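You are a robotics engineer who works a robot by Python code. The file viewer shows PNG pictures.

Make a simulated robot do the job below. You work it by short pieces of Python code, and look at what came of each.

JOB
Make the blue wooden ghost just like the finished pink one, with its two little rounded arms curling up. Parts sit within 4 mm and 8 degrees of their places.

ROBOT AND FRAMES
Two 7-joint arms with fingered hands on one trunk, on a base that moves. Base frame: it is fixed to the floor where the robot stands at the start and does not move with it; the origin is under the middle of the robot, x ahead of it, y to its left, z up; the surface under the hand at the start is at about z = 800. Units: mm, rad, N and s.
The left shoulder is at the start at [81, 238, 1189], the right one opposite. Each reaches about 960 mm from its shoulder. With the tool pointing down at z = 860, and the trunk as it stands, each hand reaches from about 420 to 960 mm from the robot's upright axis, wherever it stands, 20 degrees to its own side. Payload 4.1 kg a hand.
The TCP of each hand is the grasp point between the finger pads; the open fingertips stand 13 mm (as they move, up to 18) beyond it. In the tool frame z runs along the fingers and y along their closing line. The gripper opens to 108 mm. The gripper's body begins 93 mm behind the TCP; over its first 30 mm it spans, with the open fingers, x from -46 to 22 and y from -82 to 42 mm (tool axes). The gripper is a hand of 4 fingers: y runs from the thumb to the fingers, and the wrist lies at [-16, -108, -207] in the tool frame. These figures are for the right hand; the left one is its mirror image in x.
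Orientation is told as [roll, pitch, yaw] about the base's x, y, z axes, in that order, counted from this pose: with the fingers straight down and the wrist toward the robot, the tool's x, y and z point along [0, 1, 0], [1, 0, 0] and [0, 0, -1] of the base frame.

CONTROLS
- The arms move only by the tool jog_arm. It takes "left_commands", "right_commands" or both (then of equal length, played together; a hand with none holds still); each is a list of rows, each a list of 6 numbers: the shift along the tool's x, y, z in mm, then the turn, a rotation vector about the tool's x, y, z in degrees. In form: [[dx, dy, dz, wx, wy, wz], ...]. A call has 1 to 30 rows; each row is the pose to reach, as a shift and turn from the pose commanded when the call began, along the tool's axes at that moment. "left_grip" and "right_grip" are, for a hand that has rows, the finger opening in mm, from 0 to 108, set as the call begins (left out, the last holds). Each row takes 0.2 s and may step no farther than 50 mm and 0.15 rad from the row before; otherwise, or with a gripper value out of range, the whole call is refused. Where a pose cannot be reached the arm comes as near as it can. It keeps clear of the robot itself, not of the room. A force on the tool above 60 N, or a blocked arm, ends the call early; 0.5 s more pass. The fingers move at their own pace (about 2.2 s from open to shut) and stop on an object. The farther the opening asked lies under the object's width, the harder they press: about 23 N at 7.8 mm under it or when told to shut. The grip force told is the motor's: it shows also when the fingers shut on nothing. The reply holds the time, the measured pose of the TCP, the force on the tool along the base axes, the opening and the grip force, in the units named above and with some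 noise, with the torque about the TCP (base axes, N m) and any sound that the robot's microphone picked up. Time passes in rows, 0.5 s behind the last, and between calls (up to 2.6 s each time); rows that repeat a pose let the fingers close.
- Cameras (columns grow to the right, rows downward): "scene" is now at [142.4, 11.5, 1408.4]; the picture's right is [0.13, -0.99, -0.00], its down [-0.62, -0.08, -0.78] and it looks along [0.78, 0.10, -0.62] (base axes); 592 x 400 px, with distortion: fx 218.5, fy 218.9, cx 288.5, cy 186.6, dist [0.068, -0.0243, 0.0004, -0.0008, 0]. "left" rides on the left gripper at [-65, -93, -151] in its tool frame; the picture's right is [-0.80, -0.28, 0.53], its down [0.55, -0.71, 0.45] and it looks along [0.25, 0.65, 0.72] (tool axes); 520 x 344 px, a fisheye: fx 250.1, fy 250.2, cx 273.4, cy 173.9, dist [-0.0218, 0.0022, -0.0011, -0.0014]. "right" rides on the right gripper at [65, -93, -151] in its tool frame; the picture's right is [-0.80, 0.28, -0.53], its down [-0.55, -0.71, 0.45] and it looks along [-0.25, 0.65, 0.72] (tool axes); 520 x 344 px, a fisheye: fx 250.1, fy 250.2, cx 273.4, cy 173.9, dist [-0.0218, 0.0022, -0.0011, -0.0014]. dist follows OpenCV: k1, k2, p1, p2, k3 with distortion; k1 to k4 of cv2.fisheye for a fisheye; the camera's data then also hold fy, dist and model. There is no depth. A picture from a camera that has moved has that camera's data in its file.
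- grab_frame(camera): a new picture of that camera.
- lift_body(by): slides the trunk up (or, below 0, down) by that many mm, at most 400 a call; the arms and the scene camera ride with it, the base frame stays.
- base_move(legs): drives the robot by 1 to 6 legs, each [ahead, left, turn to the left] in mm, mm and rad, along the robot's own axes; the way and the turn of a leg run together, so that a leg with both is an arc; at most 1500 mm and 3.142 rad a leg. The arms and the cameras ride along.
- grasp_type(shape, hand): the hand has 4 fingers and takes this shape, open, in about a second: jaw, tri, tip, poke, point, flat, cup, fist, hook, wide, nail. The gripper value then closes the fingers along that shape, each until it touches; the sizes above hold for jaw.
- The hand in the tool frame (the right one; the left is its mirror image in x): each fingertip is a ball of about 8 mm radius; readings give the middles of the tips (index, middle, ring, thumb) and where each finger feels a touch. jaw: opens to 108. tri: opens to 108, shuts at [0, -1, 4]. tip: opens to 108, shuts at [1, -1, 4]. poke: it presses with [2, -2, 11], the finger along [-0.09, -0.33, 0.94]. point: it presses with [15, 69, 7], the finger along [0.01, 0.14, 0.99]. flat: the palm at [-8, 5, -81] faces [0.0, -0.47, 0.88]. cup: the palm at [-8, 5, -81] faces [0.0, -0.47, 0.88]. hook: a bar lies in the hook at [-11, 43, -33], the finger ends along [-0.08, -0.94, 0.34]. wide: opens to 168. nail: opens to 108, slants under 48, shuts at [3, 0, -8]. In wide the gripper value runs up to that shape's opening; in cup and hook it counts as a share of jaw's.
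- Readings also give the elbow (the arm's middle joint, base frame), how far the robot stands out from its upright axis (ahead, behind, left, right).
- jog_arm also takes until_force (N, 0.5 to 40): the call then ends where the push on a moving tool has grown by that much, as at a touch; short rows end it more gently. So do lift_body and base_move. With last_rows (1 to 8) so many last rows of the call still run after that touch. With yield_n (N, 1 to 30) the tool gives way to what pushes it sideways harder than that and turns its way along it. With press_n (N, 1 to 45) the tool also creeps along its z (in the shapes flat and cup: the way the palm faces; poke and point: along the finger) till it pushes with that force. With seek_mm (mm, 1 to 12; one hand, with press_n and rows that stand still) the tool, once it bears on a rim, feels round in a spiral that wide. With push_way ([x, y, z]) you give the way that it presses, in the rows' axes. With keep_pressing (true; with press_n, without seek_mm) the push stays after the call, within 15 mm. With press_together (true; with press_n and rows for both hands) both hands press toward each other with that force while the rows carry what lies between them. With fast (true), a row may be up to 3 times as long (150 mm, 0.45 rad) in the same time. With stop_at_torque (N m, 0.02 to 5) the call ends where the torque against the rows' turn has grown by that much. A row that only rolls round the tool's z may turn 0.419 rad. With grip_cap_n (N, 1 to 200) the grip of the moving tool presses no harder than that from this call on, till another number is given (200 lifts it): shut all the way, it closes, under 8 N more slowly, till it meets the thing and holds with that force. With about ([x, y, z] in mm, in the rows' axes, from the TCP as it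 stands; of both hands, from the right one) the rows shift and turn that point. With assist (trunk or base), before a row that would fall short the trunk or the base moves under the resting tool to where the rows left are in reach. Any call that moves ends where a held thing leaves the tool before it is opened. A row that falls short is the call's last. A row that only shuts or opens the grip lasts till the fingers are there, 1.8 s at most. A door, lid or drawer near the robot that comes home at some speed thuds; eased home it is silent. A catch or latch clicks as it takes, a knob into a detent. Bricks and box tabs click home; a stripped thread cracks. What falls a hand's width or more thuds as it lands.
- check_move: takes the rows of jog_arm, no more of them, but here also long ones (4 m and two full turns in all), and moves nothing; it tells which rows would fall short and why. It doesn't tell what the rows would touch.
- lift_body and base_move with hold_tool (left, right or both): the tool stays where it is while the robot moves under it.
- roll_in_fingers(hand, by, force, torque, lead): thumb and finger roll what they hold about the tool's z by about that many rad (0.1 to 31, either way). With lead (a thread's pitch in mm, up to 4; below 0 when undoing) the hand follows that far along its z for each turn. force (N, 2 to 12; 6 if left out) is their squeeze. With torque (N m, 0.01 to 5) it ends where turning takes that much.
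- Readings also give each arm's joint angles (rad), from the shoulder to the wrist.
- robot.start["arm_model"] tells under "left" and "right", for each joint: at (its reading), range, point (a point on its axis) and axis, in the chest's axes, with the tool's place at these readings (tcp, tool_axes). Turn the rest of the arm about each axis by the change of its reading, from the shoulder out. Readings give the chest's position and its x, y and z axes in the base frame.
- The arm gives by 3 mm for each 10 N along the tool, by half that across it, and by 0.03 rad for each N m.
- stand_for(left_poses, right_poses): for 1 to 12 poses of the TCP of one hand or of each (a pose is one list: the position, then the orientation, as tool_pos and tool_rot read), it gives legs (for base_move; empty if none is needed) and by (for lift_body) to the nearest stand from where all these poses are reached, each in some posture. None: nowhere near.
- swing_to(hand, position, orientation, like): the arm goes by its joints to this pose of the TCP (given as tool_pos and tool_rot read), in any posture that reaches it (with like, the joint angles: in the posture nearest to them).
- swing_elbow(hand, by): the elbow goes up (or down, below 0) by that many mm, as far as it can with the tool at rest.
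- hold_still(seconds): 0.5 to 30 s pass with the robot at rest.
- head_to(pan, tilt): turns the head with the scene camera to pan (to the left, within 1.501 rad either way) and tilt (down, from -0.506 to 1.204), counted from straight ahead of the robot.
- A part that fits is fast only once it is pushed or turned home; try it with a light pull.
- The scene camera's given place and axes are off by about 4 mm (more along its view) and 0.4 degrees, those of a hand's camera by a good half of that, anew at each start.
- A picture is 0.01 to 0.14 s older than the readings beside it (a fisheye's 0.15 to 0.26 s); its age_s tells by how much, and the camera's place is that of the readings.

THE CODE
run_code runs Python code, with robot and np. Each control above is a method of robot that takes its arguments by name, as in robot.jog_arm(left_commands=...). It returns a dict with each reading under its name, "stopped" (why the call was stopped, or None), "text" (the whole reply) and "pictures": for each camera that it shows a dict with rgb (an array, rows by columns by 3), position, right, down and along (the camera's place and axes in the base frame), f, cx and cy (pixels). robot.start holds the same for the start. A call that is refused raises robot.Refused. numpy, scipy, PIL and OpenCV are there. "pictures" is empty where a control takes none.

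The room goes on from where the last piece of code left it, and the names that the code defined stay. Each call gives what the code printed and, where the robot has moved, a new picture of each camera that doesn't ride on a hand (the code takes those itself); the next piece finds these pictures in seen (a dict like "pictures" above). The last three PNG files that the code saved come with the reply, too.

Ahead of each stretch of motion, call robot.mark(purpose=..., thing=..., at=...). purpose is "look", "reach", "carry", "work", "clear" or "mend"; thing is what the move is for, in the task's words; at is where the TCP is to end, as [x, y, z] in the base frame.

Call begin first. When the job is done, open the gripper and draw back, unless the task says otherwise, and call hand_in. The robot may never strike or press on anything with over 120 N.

Request:
begin()

```text
The code runs in /workdir/runs/start0.
t: 0.0
left_tool_pos: [594.2, 343.4, 977.9]
left_tool_rot: [0.0, 0.002, 0.001]
left_wrist_force: [0.8, 0.5, 0.0]
left_moment: [-0.01, -0.02, 0.0]
left_gripper_width: 107.8
left_grasp_force: 0.0
left_shape: jaw
left_fingertips: [[-9.9, 61.5, 4.5], [10.7, 61.3, 3.2], [27.5, 62.4, 0.1], [7.3, -61.3, 1.6]]
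left_joint angles: [0.518, 0.412, 0.087, 2.176, 0.401, -2.018, 0.291]
left_elbow: [295.6, 379.0, 902.6]
right_tool_pos: [620.2, -126.1, 1068.3]
right_tool_rot: [0.0, 0.002, -0.001]
right_wrist_force: [-0.4, 0.4, -0.8]
right_moment: [-0.02, 0.0, -0.01]
right_gripper_width: 107.7
right_grasp_force: 0.1
right_shape: jaw
right_fingertips: [[8.7, 60.9, 3.4], [-10.8, 61.8, 3.8], [-27.9, 62.0, 0.5], [-7.4, -60.9, 2.3]]
right_joint angles: [1.204, 0.855, -0.672, 1.866, -2.18, 1.73, -2.143]
right_elbow: [412.9, -443.9, 1158.0]
trunk travel left (down, up): [-693.0, 247.0]
robot x, y, heading: [1.8, 0.6, -0.002]
stands out: [702.0, 289.0, 445.0, 521.0]
chest position: [5.0, 0.6, 1186.2]
chest axes: [[1.0, 0.0, -0.0042], [0.0, 1.0, -0.0002], [0.0042, 0.0002, 1.0]]
head pan, tilt: [0.129, 0.667]
at 0 s; pictures: scene
```

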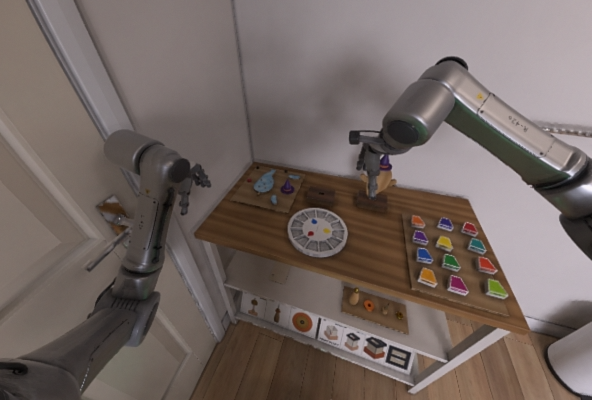

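```python
from PIL import Image
import cv2, json
print(robot.start.keys())
print(robot.start['arm_model'])
def save(p,name,scale=2,crop=None):
    im=Image.fromarray(p['rgb'])
    if crop: im=im.crop(crop)
    im=im.resize((int(im.width*scale),int(im.height*scale)),Image.LANCZOS)
    im.save(name)
P={}
for c in ['scene','left','right']:
    r=robot.grab_frame(camera=c)
    p=r['pictures'][c]; P[c]=p
    print(c,{k:v for k,v in p.items() if k!='rgb'})
save(P['scene'],'s.png',5,(200,120,440,280))
save(P['left'],'l.png',2.5)
save(P['right'],'r.png',2.5)
```

```text
dict_keys(['stopped', 'text', 't', 'left_tool_pos', 'left_tool_rot', 'left_wrist_force', 'left_moment', 'left_gripper_width', 'left_grasp_force', 'left_shape', 'left_fingertips', 'left_joint angles', 'left_elbow', 'right_tool_pos', 'right_tool_rot', 'right_wrist_force', 'right_moment', 'right_gripper_width', 'right_grasp_force', 'right_shape', 'right_fingertips', 'right_joint angles', 'right_elbow', 'trunk travel left (down, up)', 'robot x, y, heading', 'stands out', 'chest position', 'chest axes', 'head pan, tilt', 'pictures', 'arm_model'])
{'left': {'at': [0.51784, 0.41155, 0.08727, 2.17677, 0.40143, -2.01743, 0.29199], 'range': [[-1.15192, 2.96706], [-0.40143, 2.56563], [-2.56563, 2.56563], [0.03491, 2.51327], [-2.86234, 2.86234], [-2.00713, 2.00713], [-3.00197, 3.00197]], 'point': [[65.0, 165.4, 0.6], [75.8, 238.2, 3.4], [132.6, 279.7, -87.3], [292.4, 374.6, -283.0], [365.5, 355.3, -202.7], [475.5, 359.4, 3.5], [508.9, 359.4, -40.2]], 'axis': [[0.0012, -0.9553, -0.2957], [0.8669, -0.1464, 0.4765], [-0.4952, -0.3617, 0.7899], [0.1321, -0.93, -0.3431], [-0.4238, 0.2599, -0.8677], [-0.2286, -0.9576, -0.1752], [-0.6075, -0.0003, 0.7944]], 'slides': [False, False, False, False, False, False, False], 'tcp': [585.2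, 343.3, -202.7], 'tool_axes': [[-0.0001, 1.0, 0.0003], [1.0, 0.0001, 0.0071], [0.0071, 0.0003, -1.0]]}, 'right': {'at': [1.20498, 0.85539, -0.67213, 1.86646, -2.17922, 1.73049, -2.14361], 'range': [[-1.15192, 2.96706], [-0.40143, 2.56563], [-2.56563, 2.56563], [0.03491, 2.51327], [-2.86234, 2.86234], [-2.00713, 2.00713], [-3.00197, 3.00197]], 'point': [[65.0, -165.9, 0.5], [85.3, -235.4, 14.0], [176.5, -303.5, -1.1], [407.7, -441.0, -22.7], [471.7, -364.9, 25.0], [501.8, -143.3, 93.1], [535.2, -143.3, 49.4]], 'axis': [[-0.0012, -0.9554, 0.2953], [-0.354, -0.2758, -0.8937], [0.794, -0.5935, -0.1314], [-0.1663, -0.4199, 0.8922], [0.328, 0.8297, 0.4517], [-0.668, 0.5418, -0.5102], [0.6074, 0.0008, -0.7944]], 'slides': [False, False, False, False, False, False, False], 'tcp': [611.4, -127.0, -113.1], 'tool_axes': [[-0.0007, 1.0, 0.0004], [1.0, 0.0007, 0.007], [0.007, 0.0004, -1.0]]}}
scene {'position': array([ 142.4,   11.5, 1408.4]), 'right': array([ 1.284e-01, -9.917e-01, -3.000e-04]), 'down': array([-0.6161, -0.0795, -0.7837]), 'along': array([ 0.7771,  0.1009, -0.6212]), 'f': 218.5, 'cx': 288.5, 'cy': 186.6, 'fy': 218.9, 'dist': array([ 0.068 , -0.0243,  0.0004, -0.0008,  0.    ]), 'model': 'radial', 'age_s': 0.023}
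left {'position': array([ 500.3,  279.7, 1129.5]), 'right': array([-0.2841, -0.7986, -0.5306]), 'down': array([-0.7072,  0.5482, -0.4464]), 'along': array([ 0.6474,  0.2485, -0.7205]), 'f': 250.1, 'cx': 273.4, 'cy': 173.9, 'fy': 250.2, 'dist': array([-0.0218,  0.0022, -0.0011, -0.0014]), 'model': 'fisheye', 'age_s': 0.251}
right {'position': array([ 526.7,  -62.1, 1218.7]), 'right': array([ 0.2845, -0.7973,  0.5323]), 'down': array([-0.7048, -0.5503, -0.4477]), 'along': array([ 0.6499, -0.2478, -0.7185]), 'f': 250.1, 'cx': 273.4, 'cy': 173.9, 'fy': 250.2, 'dist': array([-0.0218,  0.0022, -0.0011, -0.0014]), 'model': 'fisheye', 'age_s': 0.236}
at 0 s; pictures: s.png, l.png, r.png
```

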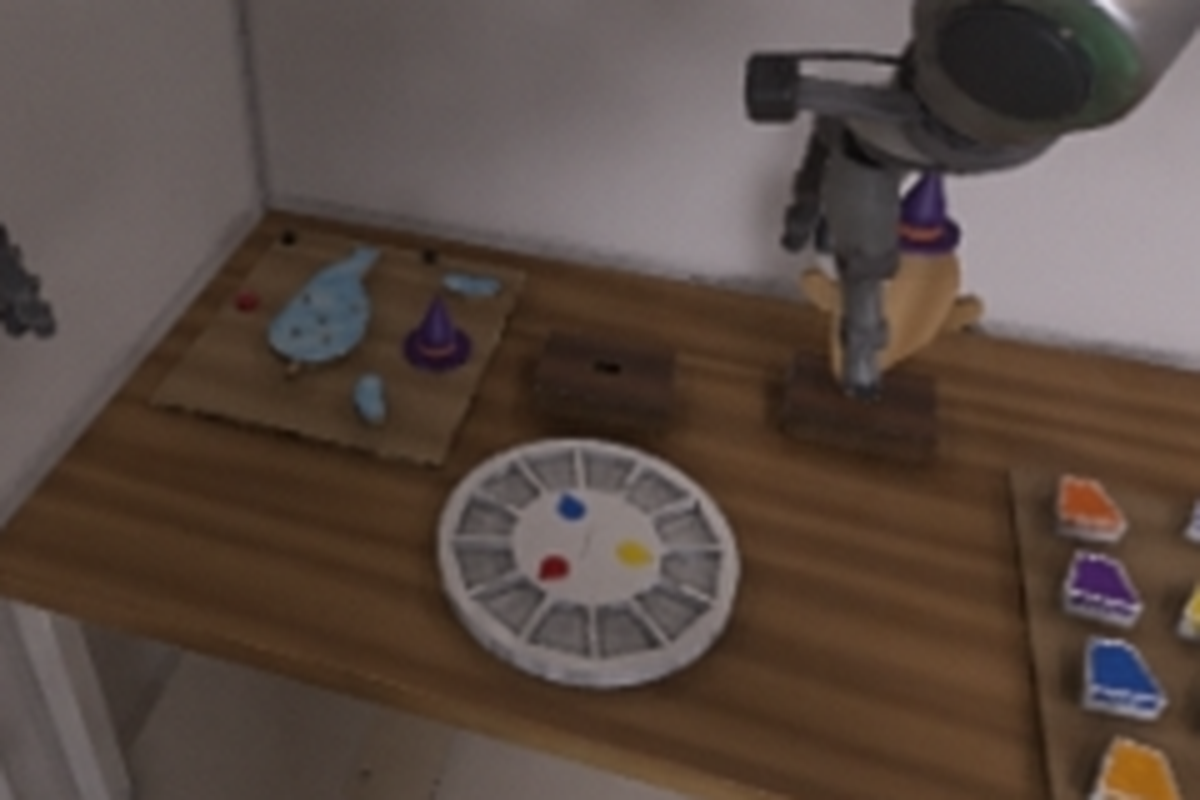

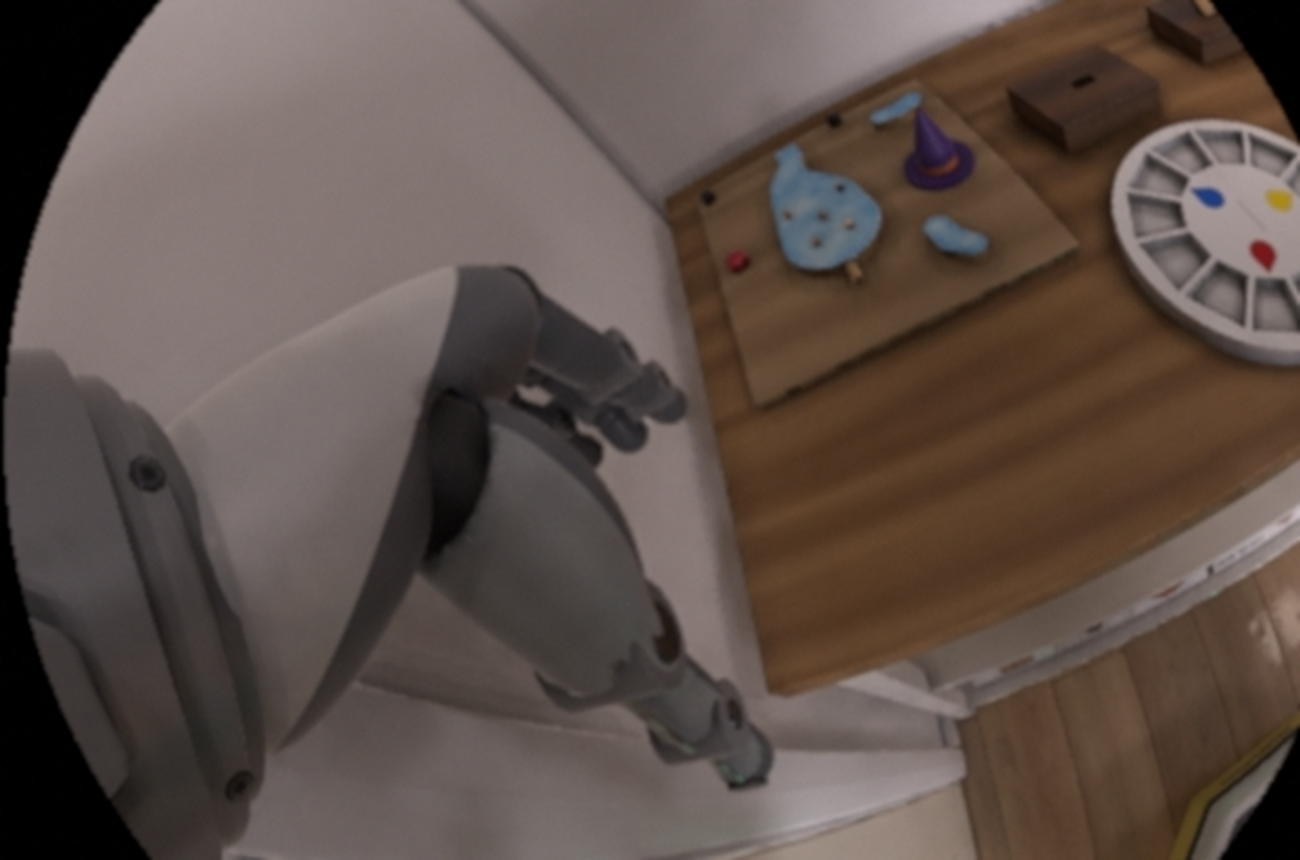

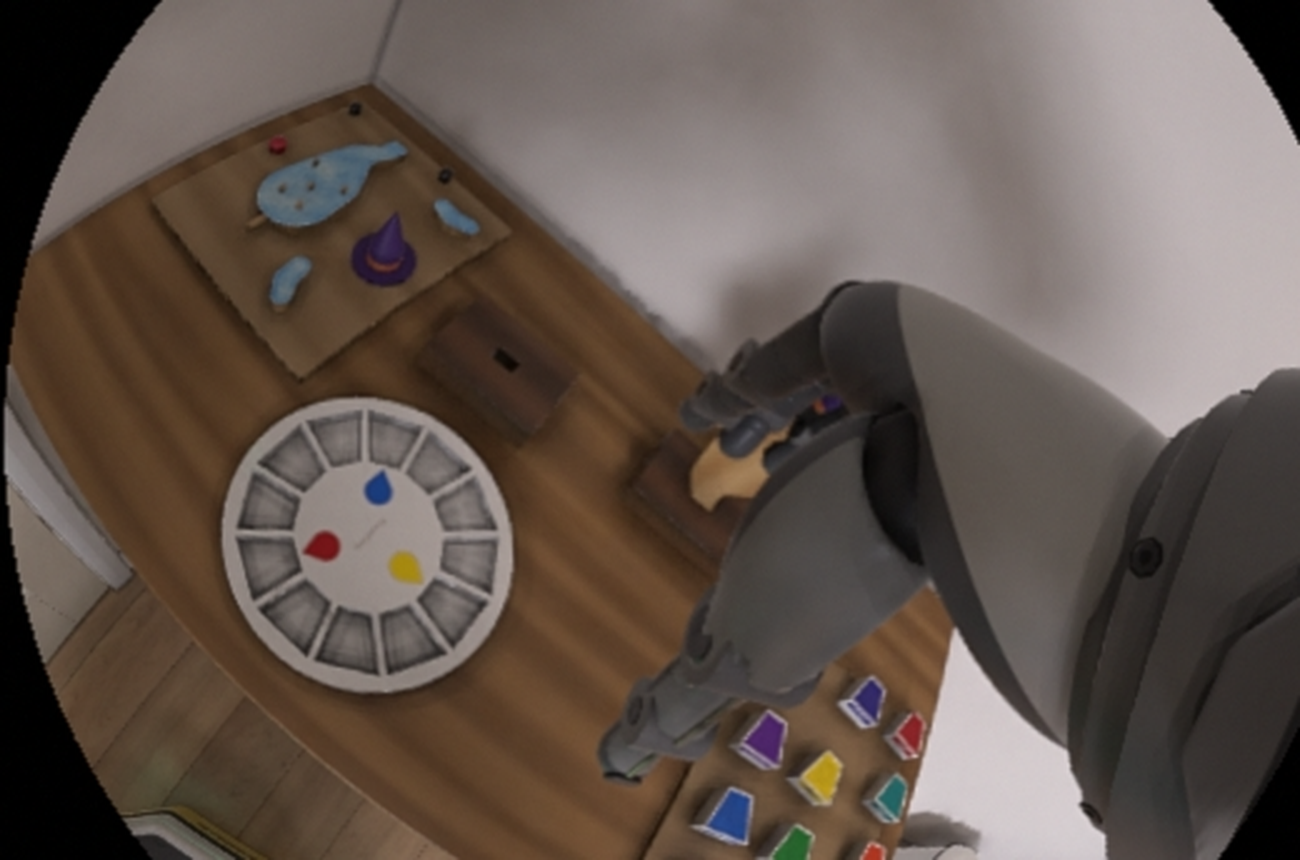

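```python
from scipy.spatial.transform import Rotation as Rot
from scipy.optimize import least_squares
def Rc(p): return np.stack([p['right'],p['down'],p['along']],1)
def Km(p): return np.array([[p['f'],0,p['cx']],[0,p.get('fy',p['f']),p['cy']],[0,0,1.]])
def proj(p,X):
    X=np.atleast_2d(np.array(X,float)); c=(X-p['position'])@Rc(p)
    d=p['dist']
    if p['model']=='fisheye':
        r=np.hypot(c[:,0],c[:,1]); th=np.arctan2(r,c[:,2])
        td=th*(1+d[0]*th**2+d[1]*th**4+d[2]*th**6+d[3]*th**8)
        s=td/np.maximum(r,1e-9); x=c[:,0]*s;y=c[:,1]*s
    else:
        a=c[:,0]/c[:,2]; b=c[:,1]/c[:,2]; r2=a*a+b*b
        k=1+d[0]*r2+d[1]*r2**2+d[4]*r2**3
        x=a*k+2*d[2]*a*b+d[3]*(r2+2*a*a); y=b*k+d[2]*(r2+2*b*b)+2*d[3]*a*b
    return np.stack([p['f']*x+p['cx'],p['fy']*y+p['cy']],1)
def ray(p,uv):
    uv=np.atleast_2d(np.array(uv,float)); d=p['dist']
    if p['model']=='fisheye':
        x=(uv[:,0]-p['cx'])/p['f'];y=(uv[:,1]-p['cy'])/p['fy'];td=np.hypot(x,y);th=td.copy()
        for i in range(20): th=td/(1+d[0]*th**2+d[1]*th**4+d[2]*th**6+d[3]*th**8)
        s=np.sin(th)/np.maximum(td,1e-9); c=np.stack([x*s,y*s,np.cos(th)],1)
    else:
        n=cv2.undistortPointsIter(uv.reshape(-1,1,2),Km(p),np.array(d),None,None,(3,50,1e-9)).reshape(-1,2)
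        c=np.c_[n,np.ones(len(n))]; c/=np.linalg.norm(c,axis=1)[:,None]
    return c@Rc(p).T
def onz(p,uv,z):
    r=ray(p,uv); t=(z-p['position'][2])/r[:,2]
    return p['position']+r*t[:,None]
def tri(obs):
    A=np.zeros((3,3));b=np.zeros(3)
    for p,uv in obs:
        r=ray(p,uv)[0];M=np.eye(3)-np.outer(r,r);A+=M;b+=M@p['position']
    X=np.linalg.solve(A,b)
    return X,[np.round(proj(p,X)[0]-uv,1) for p,uv in obs]
def grab(c,n=6):
    ps=[robot.grab_frame(camera=c)['pictures'][c] for i in range(n)]
    p=dict(ps[-1]); p['rgb']=np.mean([q['rgb'].astype(float) for q in ps],0)
    for k in ['position','right','down','along']: p[k]=np.mean([q[k] for q in ps],0)
    U,S,Vt=np.linalg.svd(Rc(p)); R=U@Vt; p['right'],p['down'],p['along']=R.T
    return p
def enh(a,g=0.75,gain=1.25):
    return np.clip(255*(np.clip(a,0,None)/255*gain)**g,0,255).astype(np.uint8)
def show(p,name,crop=None,scale=4,g=0.8,gain=1.25,grid=0,pts=None):
    a=p['rgb'].astype(np.float32)
    if crop is None: crop=(0,0,a.shape[1],a.shape[0])
    x0,y0,x1,y1=crop
    W=int((x1-x0)*scale);H=int((y1-y0)*scale)
    u,v=np.meshgrid(x0+np.arange(W)/scale,y0+np.arange(H)/scale)
    b=cv2.remap(a,u.astype(np.float32),v.astype(np.float32),cv2.INTER_CUBIC)
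    b=enh(b,g,gain).copy()
    if pts is not None:
        for q in pts: cv2.circle(b,(int(round((q[0]-x0)*scale)),int(round((q[1]-y0)*scale))),2,(0,255,0),-1)
    Image.fromarray(b).save(name)
def ortho(p,O,ex,ey,w,h,s):
    # picture of a plane: centre O, right ex, down ey, w x h mm, s px/mm
    i,j=np.meshgrid((np.arange(int(w*s))-w*s/2)/s,(np.arange(int(h*s))-h*s/2)/s)
    X=np.array(O,float)+i.reshape(-1,1)*np.array(ex,float)+j.reshape(-1,1)*np.array(ey,float)
    uv=proj(p,X).reshape(i.shape+(2,)).astype(np.float32)
    return cv2.remap(p['rgb'].astype(np.float32),uv[...,0],uv[...,1],cv2.INTER_CUBIC)
P0={c:grab(c,10) for c in ['scene','left','right']}
show(P0['scene'],'s.png',(200,130,520,400),4.5)
show(P0['left'],'l.png',(260,0,520,170),6)
show(P0['right'],'r.png',(50,20,370,240),5)
print(robot.grab_frame(camera='scene')['t'] if 't' in r else r.keys())
```

```text
dict_keys(['stopped', 'text', 'taken', 'pictures'])
at 0 s; pictures: s.png, l.png, r.png
```

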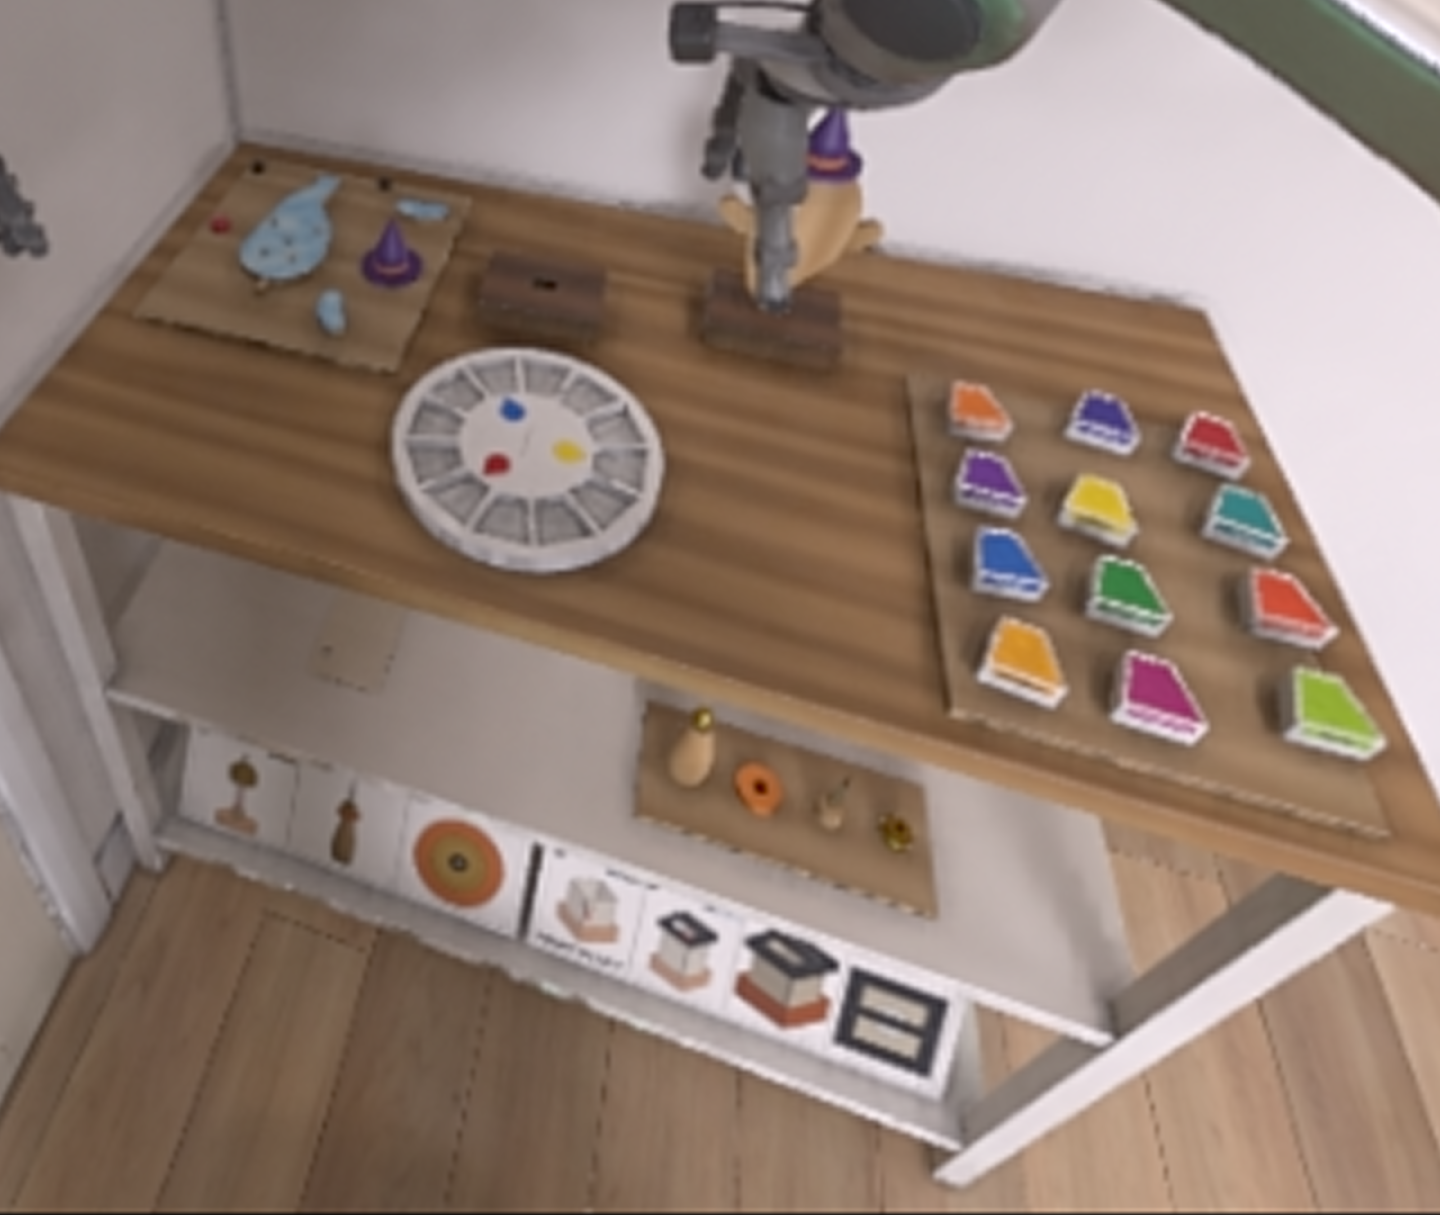

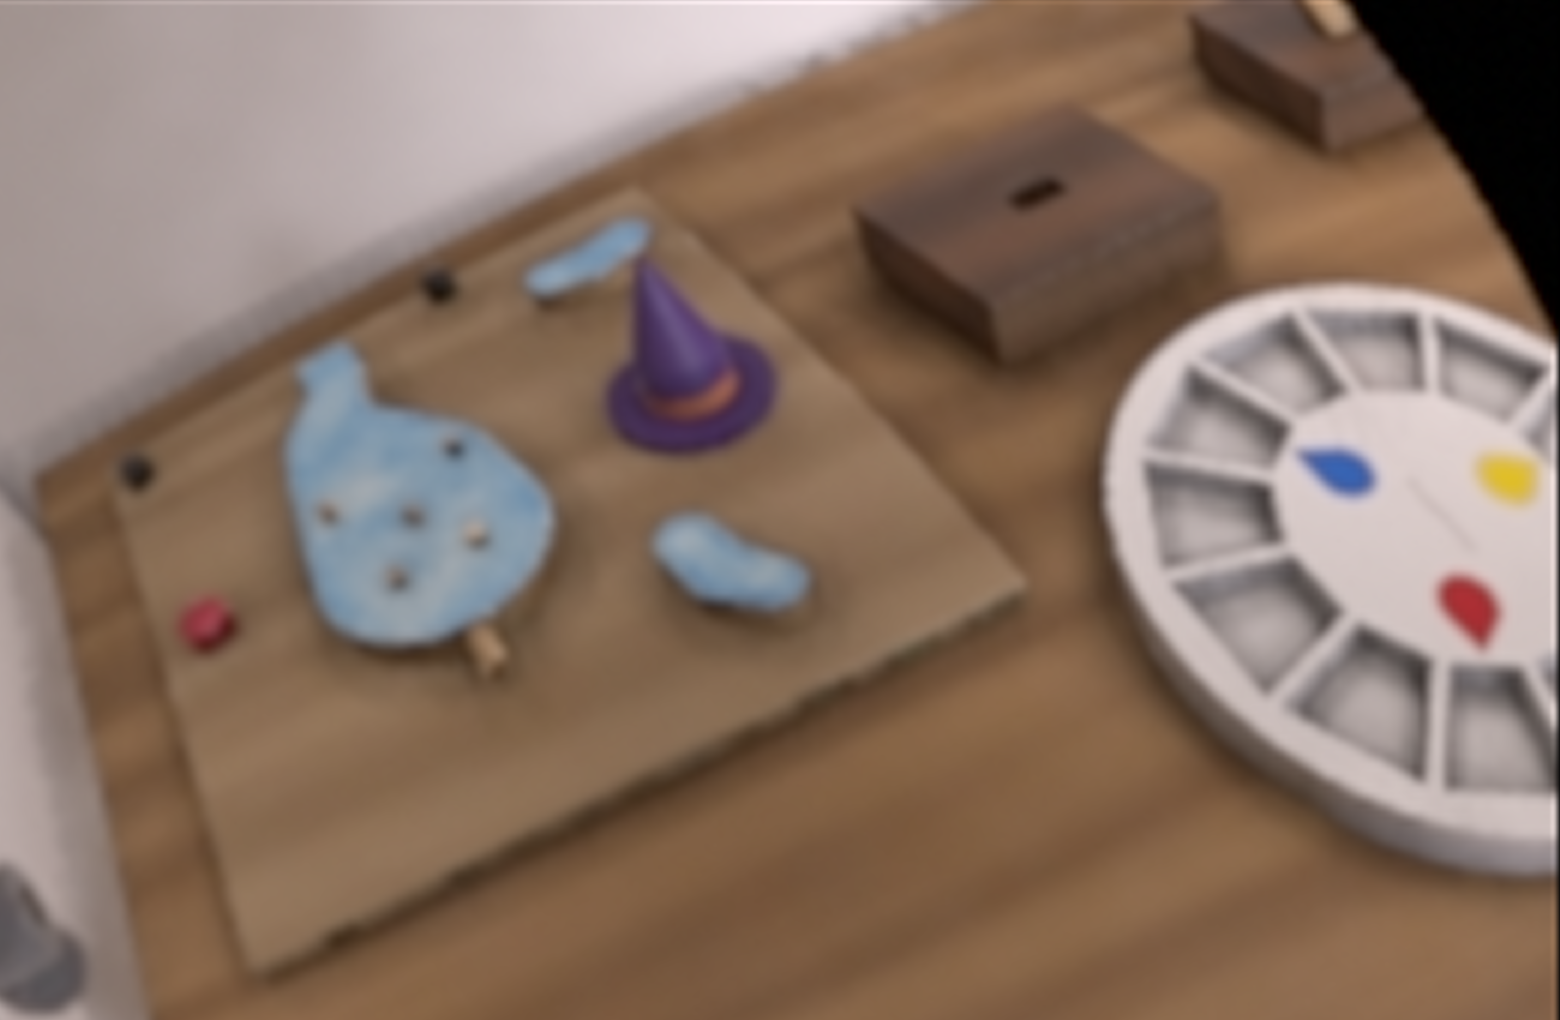

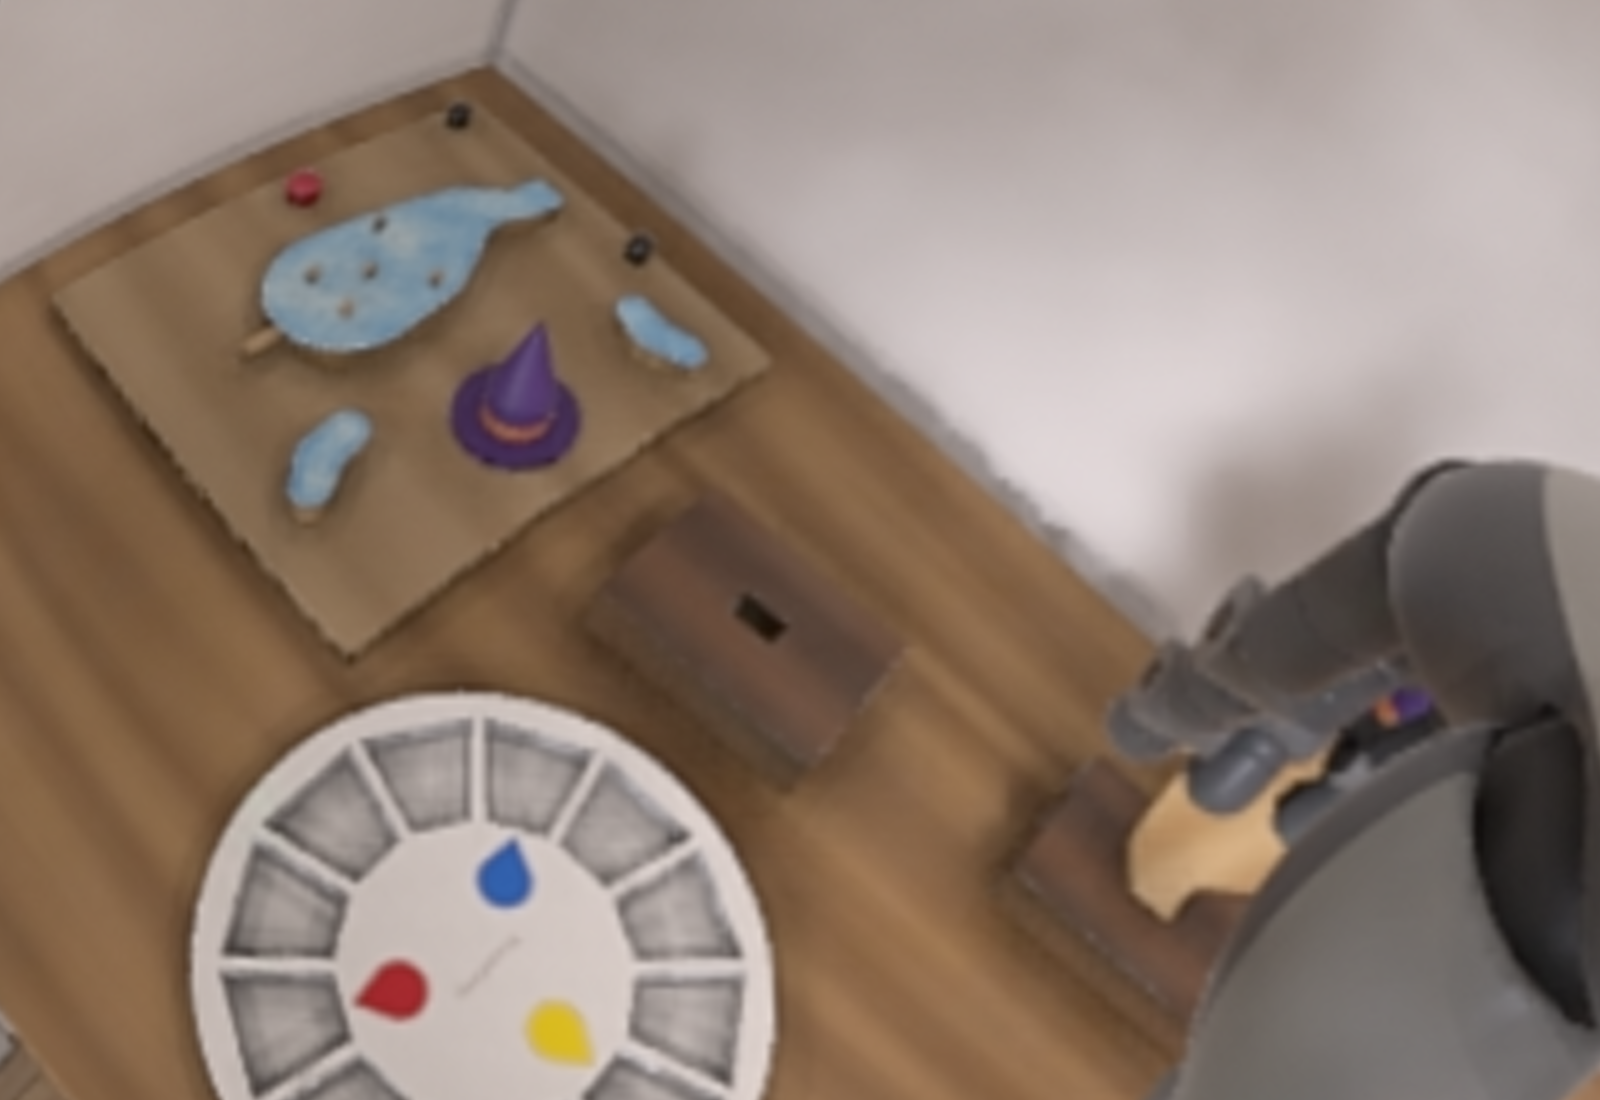

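```python
L=lambda x,y:(P0['left'],np.array([260+x/6,y/6]))
Rr=lambda x,y:(P0['right'],np.array([50+x/5,20+y/5]))
S=lambda x,y:(P0['scene'],np.array([200+x/4.5,130+y/4.5]))
pts={'eyeA':[L(135,472),Rr(458,116),S(258,167)],
'eyeB':[L(437,286),Rr(638,248),S(384,184)],
'mouth':[L(207,620),Rr(304,186),S(220,225)],
'h1':[L(328,514),Rr(379,224)],
'h2':[L(454,448),Rr(436,278)],
'hm':[L(413,516),Rr(370,270)],
'he1':[L(397,578),Rr(313,274)],
'he2':[L(476,536),Rr(346,309)],
'hattip':[L(642,254),Rr(542,321),S(394,217)],
'slot':[L(1037,193),Rr(761,618),S(545,285)],
'mat_nl':[L(256,975),Rr(54,301),S(137,316)],
'mat_nr':[L(1026,587),Rr(347,656),S(398,371)],
'mat_fr':[L(634,186),Rr(770,362),S(471,199)],
'tablecorner':[L(34,480),Rr(490,64),S(240,142)],
'base_fl':[L(852,208),Rr(706,497)],
'base_nl':[L(990,300),Rr(596,596)],
'base_nr':[L(1218,196),Rr(806,762)],
'base_fr':[L(1066,102),Rr(908,648)],
'dowel':[L(492,665),Rr(248,348)],
'mb_fl':[L(1190,18),Rr(1092,759)],
'mb_nl':[L(1322,98),Rr(1012,872)],
}
for k,o in pts.items():
    X,e=tri(o); print(k,np.round(X,1),e)
print(onz(P0['scene'],[S(0,488)[1],S(1440,905)[1],S(1205,310)[1],S(0,432)[1]],800))
ims=[enh(ortho(P0[c],[820,170,812],[0,-1,0],[-1,0,0],400,360,2.2)) for c in ['left','right']]
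Image.fromarray(np.hstack(ims)).save('o.png')
```

```text
eyeA [1015.9  278.   813. ] [array([0.5, 0.5]), array([ 0.4, -1.7]), array([0.2, 0.6])]
eyeB [1001.2  136.7  814.7] [array([0.4, 0.5]), array([ 0.1, -1.3]), array([0.3, 0.3])]
mouth [908.2 289.7 814.1] [array([0.3, 0.7]), array([ 0.1, -1.4]), array([0.5, 0.4])]
h1 [908.  233.8 820.7] [array([0.9, 0.7]), array([ 0.3, -0.9])]
h2 [898.6 186.3 821.7] [array([0.7, 0.6]), array([ 0.3, -0.7])]
hm [881.1 213.3 821. ] [array([0.8, 0.7]), array([ 0.3, -0.9])]
he1 [860.5 231.3 820.8] [array([0.9, 0.7]), array([ 0.3, -0.9])]
he2 [855.  203.2 821.2] [array([0.9, 0.8]), array([ 0.4, -1. ])]
hattip [867.6 109.2 870.1] [array([0.3, 0. ]), array([ 0.3, -1.2]), array([0.1, 0.5])]
slot [837.4 -34.1 831.2] [array([0.2, 0.3]), array([-0.3, -0.8]), array([0.3, 0.1])]
mat_nl [779.8 335.1 799.5] [array([ 0.3, -0.1]), array([ 0.2, -1.4]), array([0.1, 0.6])]
mat_nr [731.6  88.4 808.1] [array([ 0.2, -0.5]), array([ 0.2, -1.1]), array([-0. ,  0.6])]
mat_fr [990.6  43.  811.2] [array([0.7, 0.6]), array([ 0.1, -1.6]), array([0.3, 0.3])]
tablecorner [1089.1  316.9  797. ] [array([-0. ,  0.5]), array([ 0. , -1.2]), array([0.6, 0.5])]
base_fl [879.5  15.8 828.6] [array([1.5, 1.3]), array([ 0.7, -1.8])]
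base_nl [805.   22.7 829.7] [array([1.4, 1.2]), array([ 0.6, -1.7])]
base_nr [791.8 -81.1 831. ] [array([0., 0.]), array([ 0., -0.])]
base_fr [870.3 -91.5 830.2] [array([0.7, 0.6]), array([ 0.3, -0.9])]
dowel [814.3 225.8 811.7] [array([0.9, 0.8]), array([ 0.3, -0.9])]
mb_fl [ 875.2 -183.   832.5] [array([0.6, 0.5]), array([ 0.3, -0.8])]
mb_nl [ 802.8 -171.4  831.3] [array([0.3, 0.3]), array([ 0.2, -0.5])]
[[ 582.86003871  373.33902849  800.        ]
 [ 425.44937738 -509.05389683  800.        ]
 [ 917.61755606 -622.90002609  800.        ]
 [ 635.6536221   398.14111126  800.        ]]
at 0 s; pictures: o.png
```

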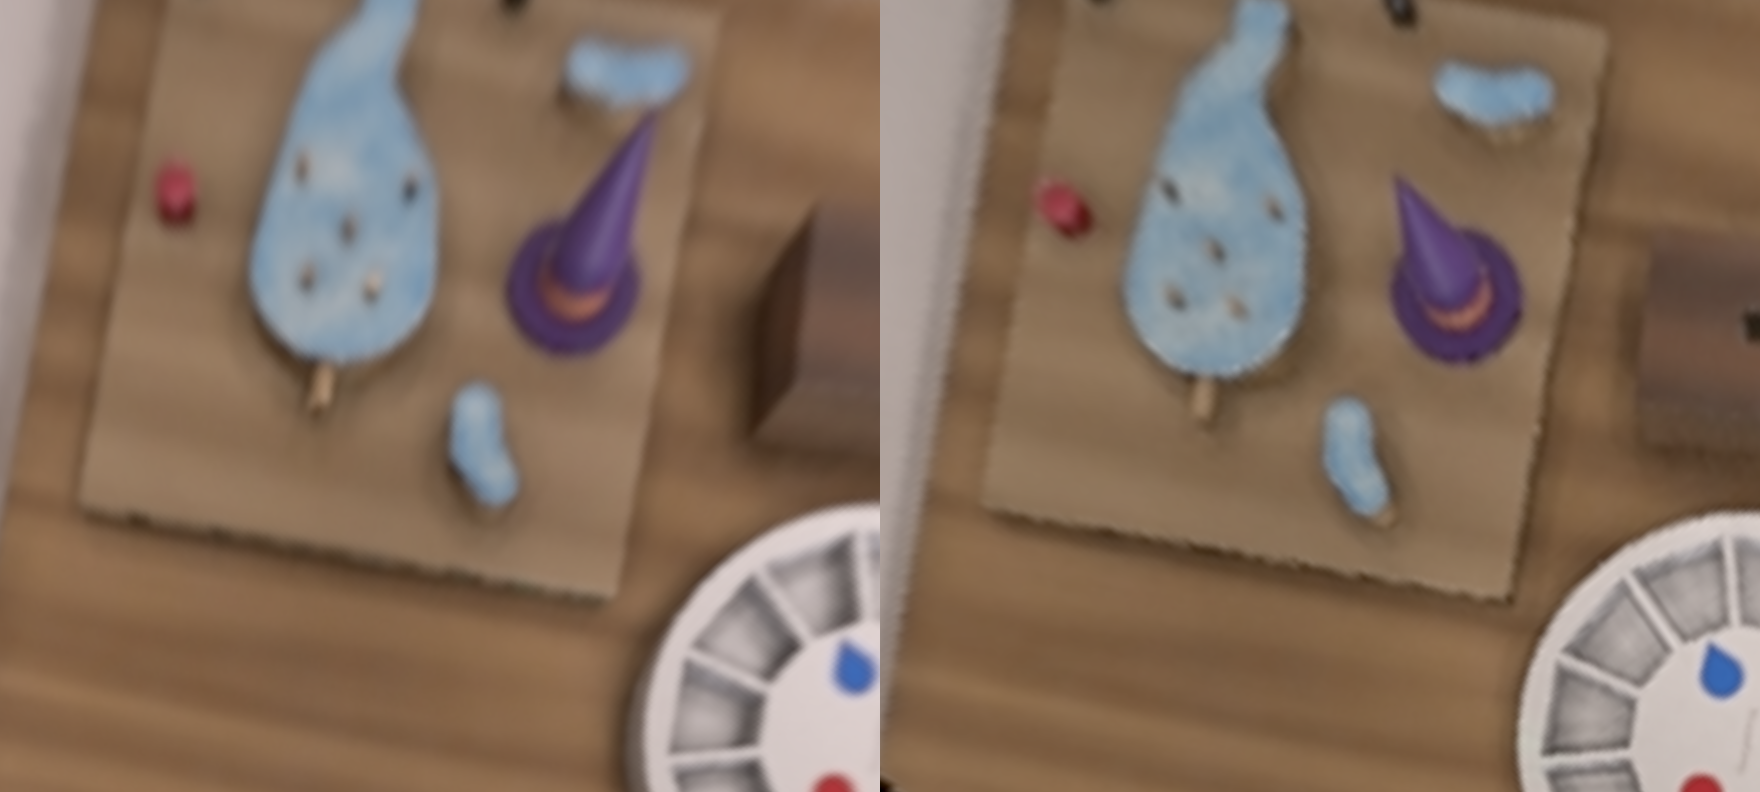

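```python
show(P0['scene'],'s.png',(0,0,300,400),3.5)
show(P0['left'],'l.png',None,3)
show(P0['right'],'r.png',None,3)
```

```text
at 0 s; pictures: s.png, l.png, r.png
```

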